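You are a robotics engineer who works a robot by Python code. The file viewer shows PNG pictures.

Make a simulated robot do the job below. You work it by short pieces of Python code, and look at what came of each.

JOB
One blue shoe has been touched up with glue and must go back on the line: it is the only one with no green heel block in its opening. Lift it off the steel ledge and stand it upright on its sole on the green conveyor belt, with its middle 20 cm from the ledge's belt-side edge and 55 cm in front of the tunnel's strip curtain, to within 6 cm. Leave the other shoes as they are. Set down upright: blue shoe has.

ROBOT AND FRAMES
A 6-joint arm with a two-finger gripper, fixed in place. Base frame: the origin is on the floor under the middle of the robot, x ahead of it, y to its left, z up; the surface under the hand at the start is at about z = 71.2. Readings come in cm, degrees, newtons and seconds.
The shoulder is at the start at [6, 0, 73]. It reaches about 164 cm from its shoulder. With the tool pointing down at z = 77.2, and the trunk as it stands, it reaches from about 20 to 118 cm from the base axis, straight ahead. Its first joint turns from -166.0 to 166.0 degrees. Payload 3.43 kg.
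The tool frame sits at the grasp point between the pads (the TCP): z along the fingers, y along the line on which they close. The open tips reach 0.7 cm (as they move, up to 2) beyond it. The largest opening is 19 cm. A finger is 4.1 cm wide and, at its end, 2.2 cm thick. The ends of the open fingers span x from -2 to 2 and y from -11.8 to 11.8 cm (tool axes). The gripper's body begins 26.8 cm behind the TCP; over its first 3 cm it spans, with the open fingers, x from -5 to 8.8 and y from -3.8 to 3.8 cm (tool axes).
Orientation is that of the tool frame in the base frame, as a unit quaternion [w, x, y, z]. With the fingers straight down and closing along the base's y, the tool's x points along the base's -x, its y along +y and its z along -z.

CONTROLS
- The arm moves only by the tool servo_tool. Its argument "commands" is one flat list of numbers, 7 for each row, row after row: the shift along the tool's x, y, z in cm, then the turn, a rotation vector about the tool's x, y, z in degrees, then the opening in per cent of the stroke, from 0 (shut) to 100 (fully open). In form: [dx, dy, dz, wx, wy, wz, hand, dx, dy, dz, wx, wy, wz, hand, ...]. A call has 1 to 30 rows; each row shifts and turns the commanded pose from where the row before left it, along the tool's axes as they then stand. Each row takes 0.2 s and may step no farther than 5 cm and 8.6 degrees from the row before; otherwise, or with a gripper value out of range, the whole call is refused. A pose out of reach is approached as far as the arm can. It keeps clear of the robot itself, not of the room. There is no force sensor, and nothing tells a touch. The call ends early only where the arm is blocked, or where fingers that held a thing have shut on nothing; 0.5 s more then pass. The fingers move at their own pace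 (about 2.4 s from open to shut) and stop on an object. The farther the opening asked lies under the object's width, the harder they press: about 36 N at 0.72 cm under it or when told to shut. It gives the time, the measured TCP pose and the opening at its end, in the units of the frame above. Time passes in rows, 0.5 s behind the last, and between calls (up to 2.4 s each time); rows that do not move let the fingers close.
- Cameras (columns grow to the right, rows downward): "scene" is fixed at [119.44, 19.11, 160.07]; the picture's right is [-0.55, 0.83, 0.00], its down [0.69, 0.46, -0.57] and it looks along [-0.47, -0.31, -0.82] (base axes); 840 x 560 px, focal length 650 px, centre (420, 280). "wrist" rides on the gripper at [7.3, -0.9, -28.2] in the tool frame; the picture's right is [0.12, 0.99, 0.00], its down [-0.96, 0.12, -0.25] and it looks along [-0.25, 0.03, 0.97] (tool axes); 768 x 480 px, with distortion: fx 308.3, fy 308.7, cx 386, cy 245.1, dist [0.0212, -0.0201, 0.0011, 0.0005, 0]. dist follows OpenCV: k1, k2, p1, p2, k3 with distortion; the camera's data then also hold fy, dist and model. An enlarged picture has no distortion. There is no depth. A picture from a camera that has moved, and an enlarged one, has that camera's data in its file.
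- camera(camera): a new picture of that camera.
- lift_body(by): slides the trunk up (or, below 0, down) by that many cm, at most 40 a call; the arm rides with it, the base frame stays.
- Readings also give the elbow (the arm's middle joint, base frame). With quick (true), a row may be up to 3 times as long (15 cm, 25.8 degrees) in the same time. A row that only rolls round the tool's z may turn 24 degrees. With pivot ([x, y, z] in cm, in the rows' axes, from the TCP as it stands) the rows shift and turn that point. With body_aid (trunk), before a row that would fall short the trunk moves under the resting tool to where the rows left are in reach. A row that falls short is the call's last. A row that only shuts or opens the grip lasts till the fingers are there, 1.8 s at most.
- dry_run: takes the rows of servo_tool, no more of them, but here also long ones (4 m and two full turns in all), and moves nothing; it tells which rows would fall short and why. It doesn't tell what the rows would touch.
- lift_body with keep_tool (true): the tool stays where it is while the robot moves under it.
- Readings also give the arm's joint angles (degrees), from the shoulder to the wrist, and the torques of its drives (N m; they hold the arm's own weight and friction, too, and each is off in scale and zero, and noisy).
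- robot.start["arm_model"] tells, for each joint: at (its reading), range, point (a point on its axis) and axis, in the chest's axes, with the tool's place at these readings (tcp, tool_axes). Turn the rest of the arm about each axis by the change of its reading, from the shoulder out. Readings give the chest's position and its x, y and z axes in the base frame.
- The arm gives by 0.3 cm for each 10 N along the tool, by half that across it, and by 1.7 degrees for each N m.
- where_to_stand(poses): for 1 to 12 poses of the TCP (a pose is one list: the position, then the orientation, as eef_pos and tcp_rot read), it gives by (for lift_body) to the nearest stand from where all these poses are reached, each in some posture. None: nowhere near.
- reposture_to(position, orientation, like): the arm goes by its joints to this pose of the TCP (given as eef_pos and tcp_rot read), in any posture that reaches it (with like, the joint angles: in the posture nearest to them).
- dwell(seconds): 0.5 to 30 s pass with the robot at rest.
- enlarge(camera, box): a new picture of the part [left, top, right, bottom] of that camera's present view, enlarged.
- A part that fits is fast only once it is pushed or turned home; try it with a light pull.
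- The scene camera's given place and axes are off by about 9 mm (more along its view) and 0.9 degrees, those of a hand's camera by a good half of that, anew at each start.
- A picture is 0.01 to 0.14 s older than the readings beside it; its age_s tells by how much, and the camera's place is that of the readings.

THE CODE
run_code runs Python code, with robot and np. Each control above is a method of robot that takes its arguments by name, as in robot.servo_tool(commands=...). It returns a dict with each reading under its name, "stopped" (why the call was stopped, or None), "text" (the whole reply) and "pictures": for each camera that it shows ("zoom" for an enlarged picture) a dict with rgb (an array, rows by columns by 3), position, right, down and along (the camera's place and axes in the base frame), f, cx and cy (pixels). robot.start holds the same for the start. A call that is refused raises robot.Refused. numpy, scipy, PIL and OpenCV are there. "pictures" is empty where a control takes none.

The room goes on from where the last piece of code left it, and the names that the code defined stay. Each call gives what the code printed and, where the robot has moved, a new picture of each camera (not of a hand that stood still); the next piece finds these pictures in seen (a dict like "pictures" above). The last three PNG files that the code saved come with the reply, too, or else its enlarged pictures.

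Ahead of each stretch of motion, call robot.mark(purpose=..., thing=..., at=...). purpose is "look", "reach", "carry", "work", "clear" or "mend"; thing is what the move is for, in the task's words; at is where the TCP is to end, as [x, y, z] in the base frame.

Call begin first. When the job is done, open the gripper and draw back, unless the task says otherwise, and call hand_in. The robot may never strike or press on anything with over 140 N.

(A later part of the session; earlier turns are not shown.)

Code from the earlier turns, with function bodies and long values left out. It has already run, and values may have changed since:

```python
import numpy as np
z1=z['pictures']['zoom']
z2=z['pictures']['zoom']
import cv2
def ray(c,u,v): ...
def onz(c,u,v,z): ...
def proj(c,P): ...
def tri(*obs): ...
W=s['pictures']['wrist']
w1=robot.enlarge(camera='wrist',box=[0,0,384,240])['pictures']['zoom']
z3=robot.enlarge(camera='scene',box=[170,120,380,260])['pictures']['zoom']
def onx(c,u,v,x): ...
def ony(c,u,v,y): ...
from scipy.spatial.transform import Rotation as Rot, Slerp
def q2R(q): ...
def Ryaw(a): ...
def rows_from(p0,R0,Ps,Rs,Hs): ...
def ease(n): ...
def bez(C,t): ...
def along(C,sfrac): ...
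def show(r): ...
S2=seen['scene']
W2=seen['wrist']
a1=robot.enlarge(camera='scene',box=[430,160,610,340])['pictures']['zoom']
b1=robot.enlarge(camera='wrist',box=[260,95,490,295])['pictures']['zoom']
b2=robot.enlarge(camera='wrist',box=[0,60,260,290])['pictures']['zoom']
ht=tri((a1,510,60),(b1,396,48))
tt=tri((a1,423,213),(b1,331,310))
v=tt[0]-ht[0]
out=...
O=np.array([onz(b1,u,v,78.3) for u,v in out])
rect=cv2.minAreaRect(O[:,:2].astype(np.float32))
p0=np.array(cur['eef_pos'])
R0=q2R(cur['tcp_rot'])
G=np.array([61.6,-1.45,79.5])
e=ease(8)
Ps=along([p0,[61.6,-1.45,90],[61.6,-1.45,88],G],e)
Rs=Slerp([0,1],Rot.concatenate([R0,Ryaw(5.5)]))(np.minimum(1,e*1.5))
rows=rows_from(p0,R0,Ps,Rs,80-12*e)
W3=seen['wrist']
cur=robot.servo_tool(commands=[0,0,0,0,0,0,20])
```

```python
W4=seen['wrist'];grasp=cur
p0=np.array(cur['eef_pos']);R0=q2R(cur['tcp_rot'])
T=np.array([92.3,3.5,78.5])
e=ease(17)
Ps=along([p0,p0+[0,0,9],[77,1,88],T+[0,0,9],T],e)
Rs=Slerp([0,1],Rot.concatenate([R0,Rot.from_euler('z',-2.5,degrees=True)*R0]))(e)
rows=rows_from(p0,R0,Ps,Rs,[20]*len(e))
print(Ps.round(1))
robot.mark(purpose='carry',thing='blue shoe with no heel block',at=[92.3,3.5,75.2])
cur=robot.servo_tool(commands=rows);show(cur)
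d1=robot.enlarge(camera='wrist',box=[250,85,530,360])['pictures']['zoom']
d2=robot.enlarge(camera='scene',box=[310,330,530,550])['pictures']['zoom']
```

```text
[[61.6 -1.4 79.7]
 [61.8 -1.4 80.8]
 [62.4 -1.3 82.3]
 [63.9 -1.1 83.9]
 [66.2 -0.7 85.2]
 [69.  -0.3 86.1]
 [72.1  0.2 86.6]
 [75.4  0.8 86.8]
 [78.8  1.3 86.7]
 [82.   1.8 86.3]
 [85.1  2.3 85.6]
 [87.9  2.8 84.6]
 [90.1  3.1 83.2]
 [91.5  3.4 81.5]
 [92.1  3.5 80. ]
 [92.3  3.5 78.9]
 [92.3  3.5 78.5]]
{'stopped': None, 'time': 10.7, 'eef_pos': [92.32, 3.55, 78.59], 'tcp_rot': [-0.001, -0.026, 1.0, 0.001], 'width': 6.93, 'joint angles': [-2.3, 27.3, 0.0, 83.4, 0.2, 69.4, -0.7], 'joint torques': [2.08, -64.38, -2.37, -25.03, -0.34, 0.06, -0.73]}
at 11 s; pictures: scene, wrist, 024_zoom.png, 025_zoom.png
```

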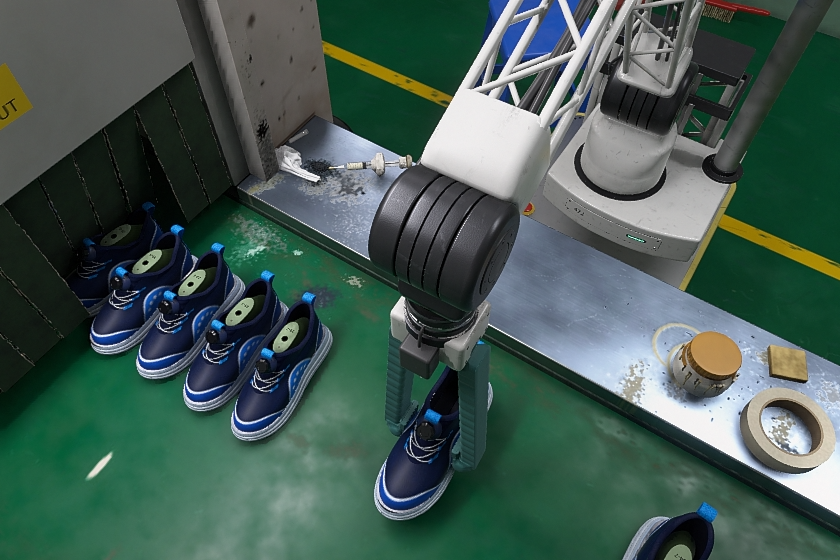

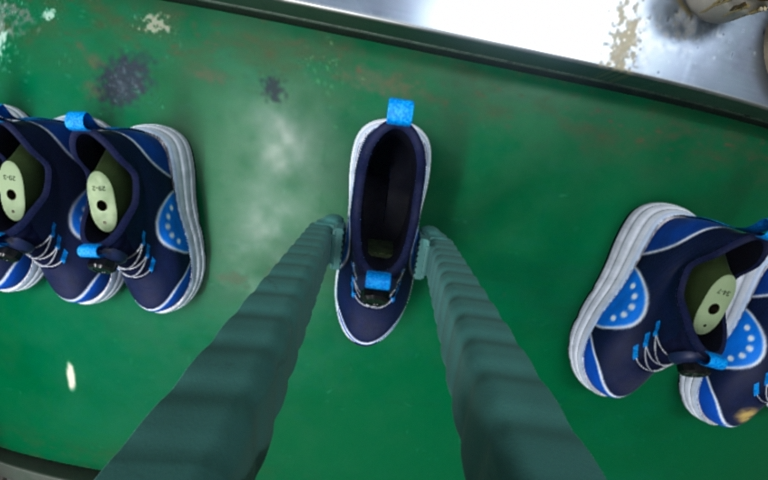

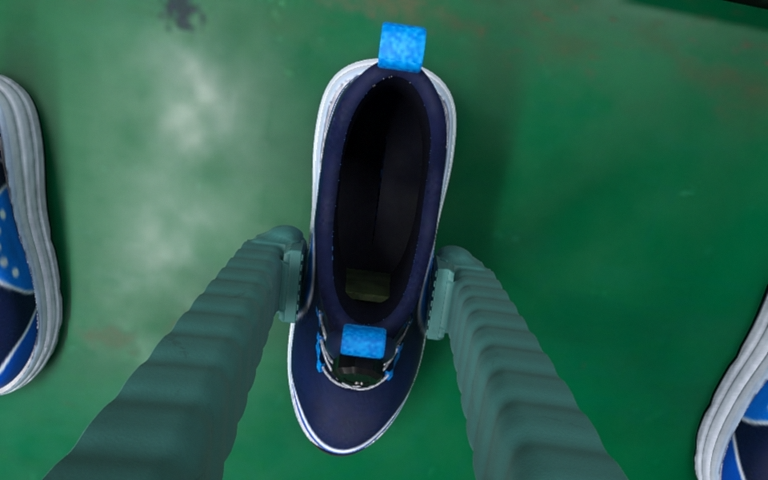

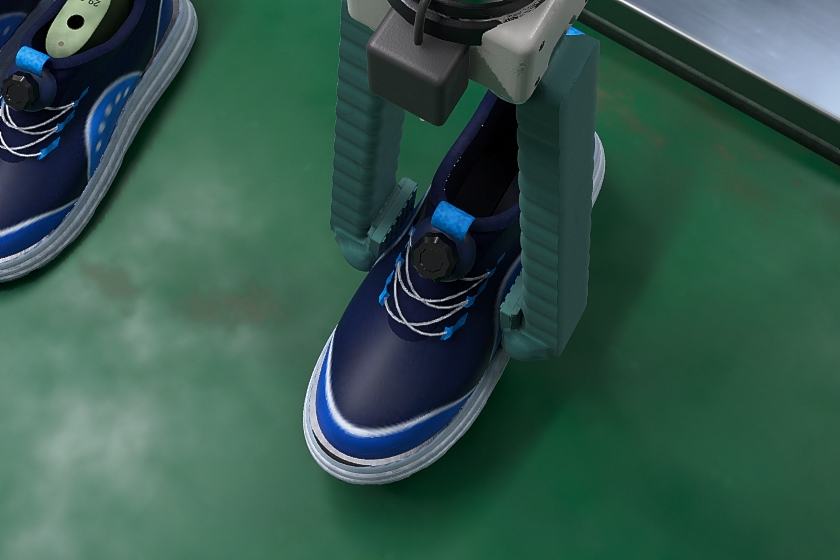

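```python
W5=seen['wrist']
from scipy.optimize import least_squares
def projN(c,P):
    q=P-c['position'];x=q@c['right'];y=q@c['down'];zz=q@c['along'];x=x/zz;y=y/zz
    if c.get('dist') is not None:
        k1,k2,p1,p2,k3=c['dist'];r2=x*x+y*y;rr=1+k1*r2+k2*r2*r2
        x,y=x*rr+2*p1*x*y+p2*(r2+2*x*x),y*rr+p1*(r2+2*y*y)+2*p2*x*y
    return np.stack([c['cx']+c['f']*x,c['cy']+c.get('fy',c['f'])*y],-1)
def patch(c,P,h,res=0.05):
    g=np.arange(-h,h+1e-6,res);X,Y=np.meshgrid(g,g)
    uv=projN(c,np.stack([X+P[0],Y+P[1],np.full_like(X,P[2])],-1)).astype(np.float32)
    im=cv2.remap(c['rgb'].astype(np.float32),uv[...,0],uv[...,1],cv2.INTER_CUBIC,borderMode=cv2.BORDER_REPLICATE)
    return cv2.GaussianBlur(im,(0,0),2)-cv2.GaussianBlur(im,(0,0),20)
cams=dict(S=S2,W=W,W2=W2,W3=W3,W5=W5)
feat=[('b',onz(S2,298,253,71.2),['S','W','W2','W3','W5']),('b',onz(S2,354,282,71.2),['S','W','W2','W5']),
('b',onz(S2,404,335,71.2),['S','W','W5']),('b',onz(S2,100,466,71.2),['S','W','W2','W5']),
('l',onz(S2,634,384,75.5),['S','W','W3','W5']),('l',onz(S2,352,186,75.5),['S','W2','W3']),('l',onz(S2,318,167,75.5),['S','W2']),
('l',onz(S2,662,330,75.5),['S','W2','W3'])]
obs=[]
for i,(k,P,cs) in enumerate(feat):
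    t=patch(S2,P,2.2)
    for n in cs:
        m=cv2.matchTemplate(patch(cams[n],P,3.7),t,cv2.TM_CCOEFF_NORMED);_,mx,_,loc=cv2.minMaxLoc(m)
        off=(np.array(loc)-30)*0.05;print(i,k,n,round(mx,2),off.round(2))
        if mx>0.5: obs.append((i,n,projN(cams[n],P+[off[0],off[1],0])))
def adj(c,x):
    M=np.stack([c['right'],c['down'],c['along']],1);M2=M@Rot.from_rotvec(np.radians(x[3:])).as_matrix()
    d=dict(c);d.update(position=c['position']+M@x[:3],right=M2[:,0],down=M2[:,1],along=M2[:,2]);return d
def f(x):
    r=[x[:3]/0.6,x[3:6]/0.6,x[6:9]/0.35,x[9:12]/0.35]
    for i,n,uv in obs:
        c=adj(cams[n],x[:6] if n=='S' else x[6:12])
        r.append((projN(c,np.array([x[14+2*i],x[15+2*i],x[12] if feat[i][0]=='b' else x[13]]))-uv)/0.7)
    return np.concatenate(r)
x0=np.r_[np.zeros(12),71.2,75.5,np.concatenate([p[1][:2] for p in feat])]
sol=least_squares(f,x0,loss='soft_l1');print(sol.x[:14].round(2),np.abs(sol.fun).max(),sol.fun.std())
X=sol.x
print('curtain',[tri((adj(z3,X[:6]),*a),(adj(b2,X[6:12]),*b)) for a,b in [((245,261),(87,208)),((163,335),(79,277)),((72,410),(71,342))]])
print('edge',onz(adj(z1,X[:6]),290,441,X[13]),onz(adj(w1,X[6:12]),540,115,X[13]))
```

```text
0 b S 0.99 [0. 0.]
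0 b W 0.98 [0.15 0.5 ]
0 b W2 0.86 [0.35 0.5 ]
0 b W3 0.79 [0.1 0.5]
0 b W5 0.99 [0.2  0.95]
1 b S 0.99 [0. 0.]
1 b W 0.97 [0.3 0.4]
1 b W2 0.41 [0.6 0.3]
1 b W5 0.97 [0.35 0.75]
2 b S 0.98 [0. 0.]
2 b W 0.82 [0.4 0.2]
2 b W5 0.7 [0.45 0.45]
3 b S 1.0 [0. 0.]
3 b W 0.97 [-0.25 -0.7 ]
3 b W2 0.97 [ 0.05 -0.6 ]
3 b W5 0.98 [-0.3  -0.15]
4 l S 0.9 [0. 0.]
4 l W 0.91 [ 0.9  -0.05]
4 l W3 0.25 [-1.5  1.5]
4 l W5 0.9 [ 1.   -0.55]
5 l S 0.99 [0. 0.]
5 l W2 0.9 [0.1 0.9]
5 l W3 0.95 [-0.15  1.05]
6 l S 0.98 [0. 0.]
6 l W2 0.61 [0.85 0.6 ]
7 l S 0.97 [0. 0.]
7 l W2 0.74 [ 0.75 -0.7 ]
7 l W3 0.8 [ 0.35 -0.85]
[ 4.000e-02 -6.000e-02  8.000e-01 -5.700e-01  3.200e-01  2.000e-01
  2.400e-01  2.200e-01 -9.000e-02  2.900e-01  7.700e-01 -1.200e-01
  7.064e+01  7.475e+01] 3.6306371813114833 0.7799519125342541
curtain [(array([ 72.78, -50.31,  75.04]), [0.05, 0.05]), (array([ 77.84, -50.34,  75.1 ]), [0.01, 0.01]), (array([ 82.92, -50.63,  75.04]), [0.05, 0.05])]
edge [72.26217856  1.64712746 74.74955889] [72.19205251  0.31759414 74.74955889]
at 11 s; pictures: none, as the robot has not moved
```

```python
p0=np.array(cur['eef_pos']);R0=q2R(cur['tcp_rot'])
T=np.array([92.3,3.7,75.1])
e=ease(5)
rows=rows_from(p0,R0,along([p0,T],e),[R0]*5,[20]*5)
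robot.mark(purpose='carry',thing='blue shoe with no heel block',at=T.tolist())
cur=robot.servo_tool(commands=rows);show(cur)
e1=robot.enlarge(camera='wrist',box=[250,85,530,360])['pictures']['zoom']
e2=robot.enlarge(camera='scene',box=[310,330,530,550])['pictures']['zoom']
```

```text
{'stopped': None, 'time': 12.0, 'eef_pos': [92.23, 3.8, 75.54], 'tcp_rot': [0.001, -0.026, 1.0, -0.001], 'width': 6.93, 'joint angles': [-2.5, 28.0, 0.0, 85.7, -0.1, 66.2, -0.4], 'joint torques': [2.28, -56.36, -2.25, -21.23, -0.53, -0.11, -0.68]}
at 12 s; pictures: scene, wrist, 028_zoom.png, 029_zoom.png
```

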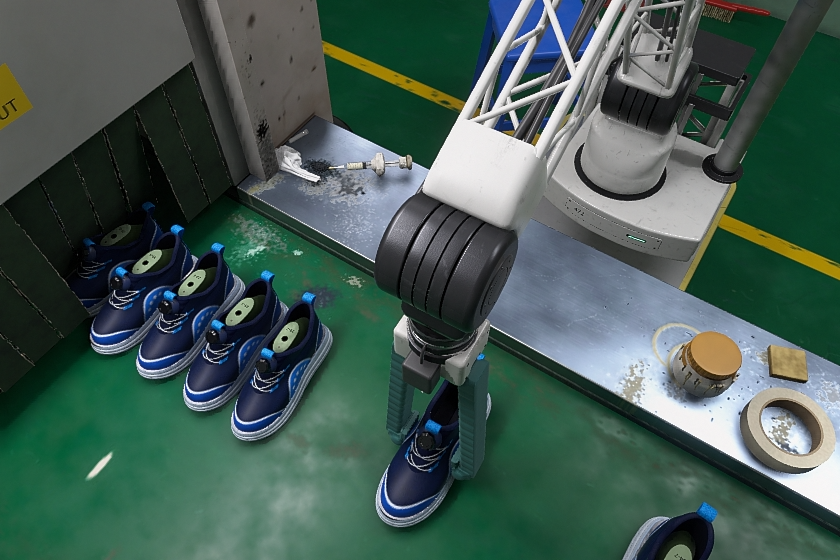

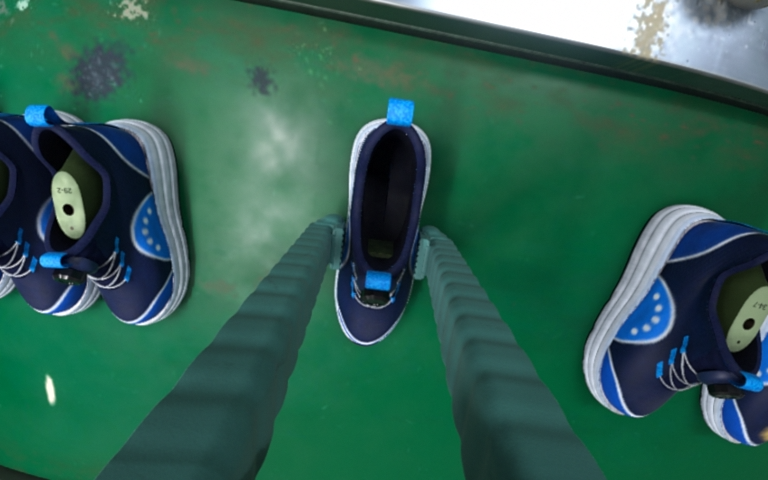

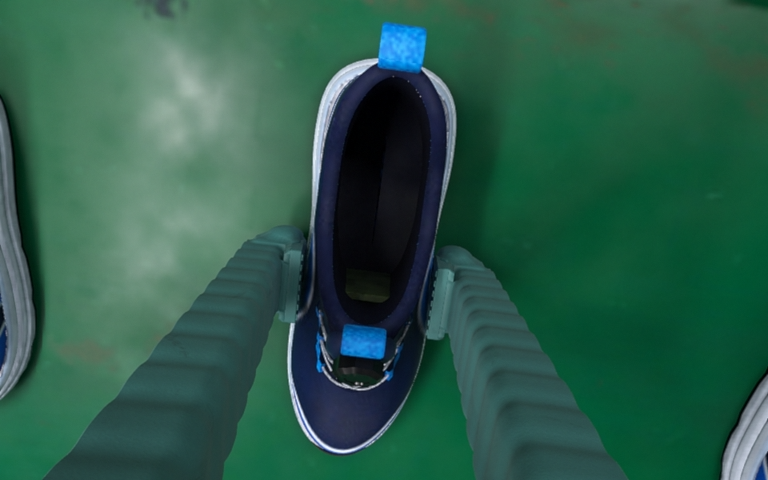

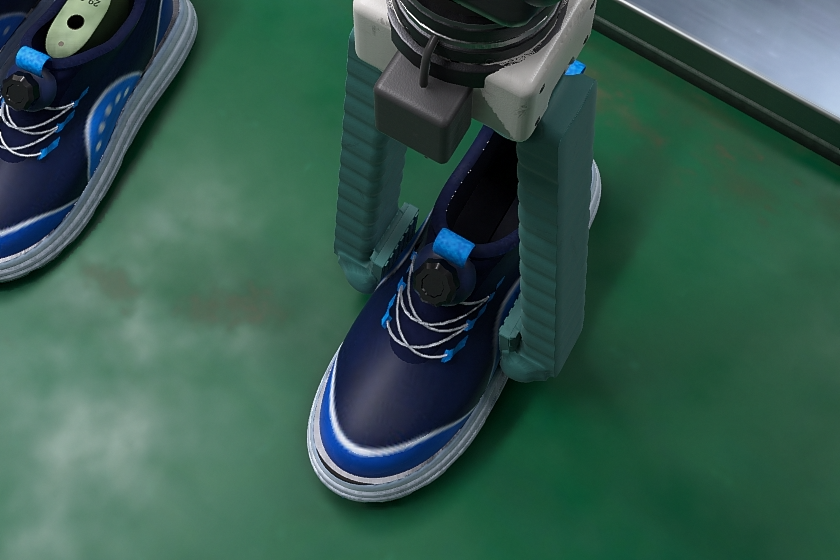

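```python
p0=np.array(cur['eef_pos']);R0=q2R(cur['tcp_rot'])
U=p0+[0,0,23]
e=ease(9)
rows=[0,0,0,0,0,0,65]+rows_from(p0,R0,along([p0,U],e),[R0]*9,65+35*np.arange(1,10)/9)
robot.mark(purpose='clear',thing='blue shoe with no heel block',at=U.tolist())
cur=robot.servo_tool(commands=rows);show(cur)
f1=robot.enlarge(camera='wrist',box=[290,110,490,280])['pictures']['zoom']
f2=robot.enlarge(camera='scene',box=[310,330,530,550])['pictures']['zoom']
```

```text
{'stopped': None, 'time': 15.3, 'eef_pos': [92.39, 3.66, 98.35], 'tcp_rot': [0.0, -0.027, 1.0, -0.001], 'width': 19.0, 'joint angles': [-2.5, 25.9, 0.0, 63.6, 0.0, 90.5, -0.5], 'joint torques': [2.53, -56.67, -2.84, -23.72, -0.06, -0.01, -0.71]}
at 15 s; pictures: scene, wrist, 032_zoom.png, 033_zoom.png
```

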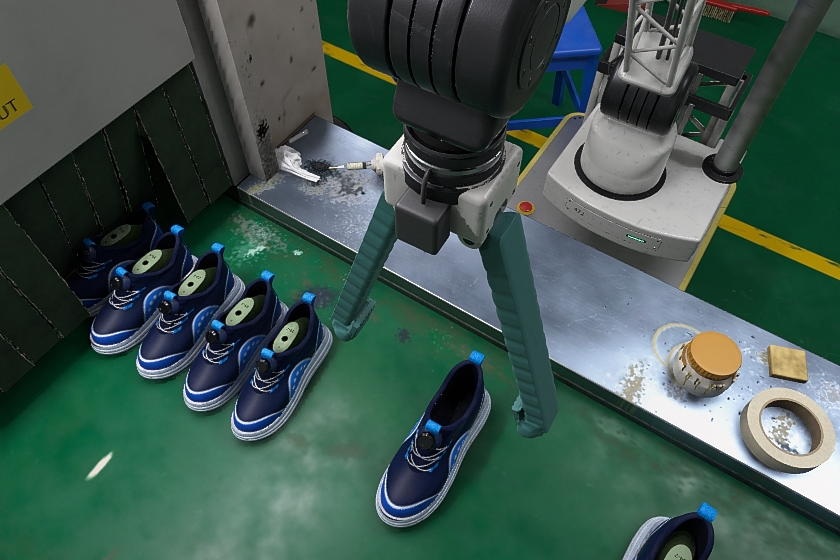

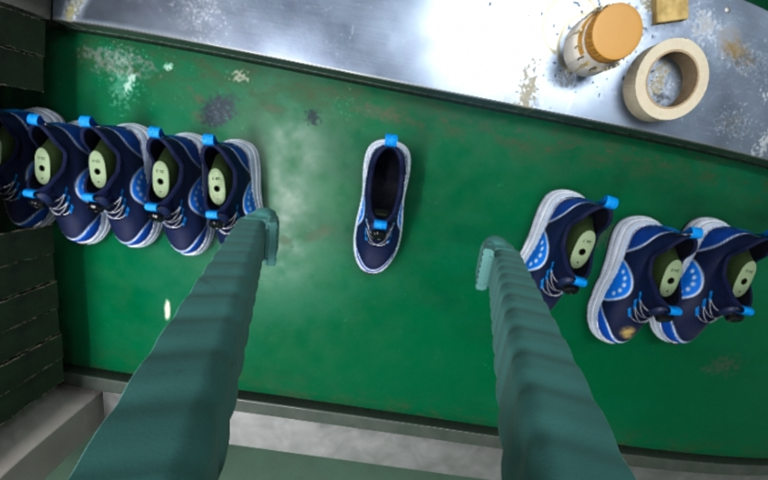

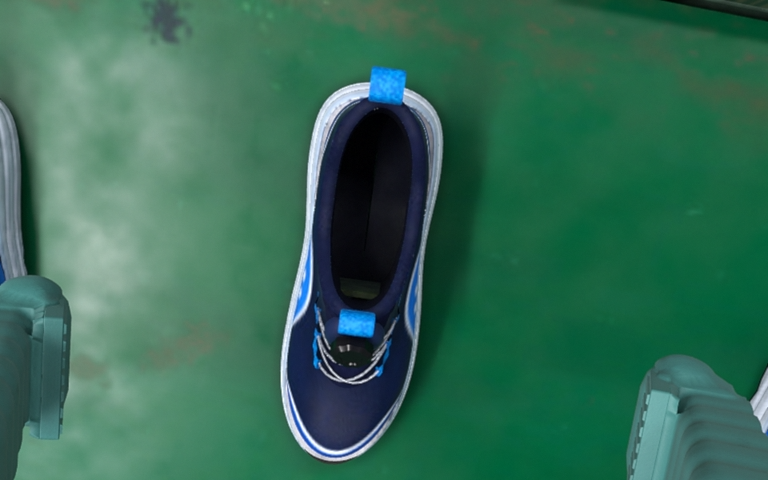

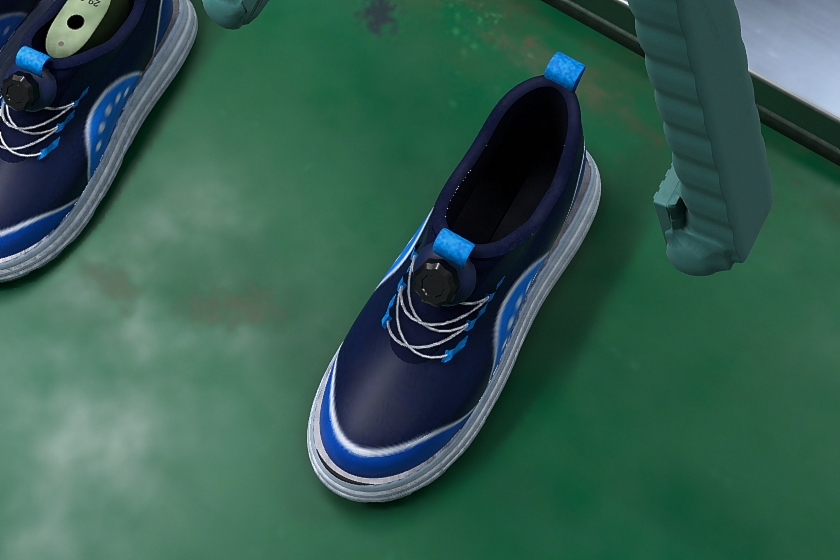

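```python
W6=seen['wrist']
for nm,A in (('raw',np.zeros(6)),('adj',X[6:12])):
    c=adj(f1,A);w=adj(W6,A)
    heel=onz(c,384,83,73.3);toe=onz(c,332,461,74);mid=(heel+toe)/2
    edge=onz(w,384,80,75.1);cu=[onz(w,u,v,75.2) for u,v in [(44,60),(55,260),(62,340)]]
    print(nm,mid.round(1),edge.round(1),np.round(cu,1),'from edge',round(mid[0]-edge[0],1),'from curtain',round(mid[1]-np.mean(cu,0)[1],1))
```

```text
raw [92.2  2.8 73.6] [72.6  0.1 75.1] [[ 78.  -51.4  75.2]
 [110.2 -51.7  75.2]
 [126.1 -51.8  75.2]] from edge 19.6 from curtain 54.5
adj [91.9  3.8 73.6] [72.3  0.9 75.1] [[ 78.2 -50.1  75.2]
 [110.  -50.   75.2]
 [125.6 -50.   75.2]] from edge 19.6 from curtain 53.8
at 15 s; pictures: none, as the robot has not moved
```

Request:
hand_in()

```text
Handed in.
```

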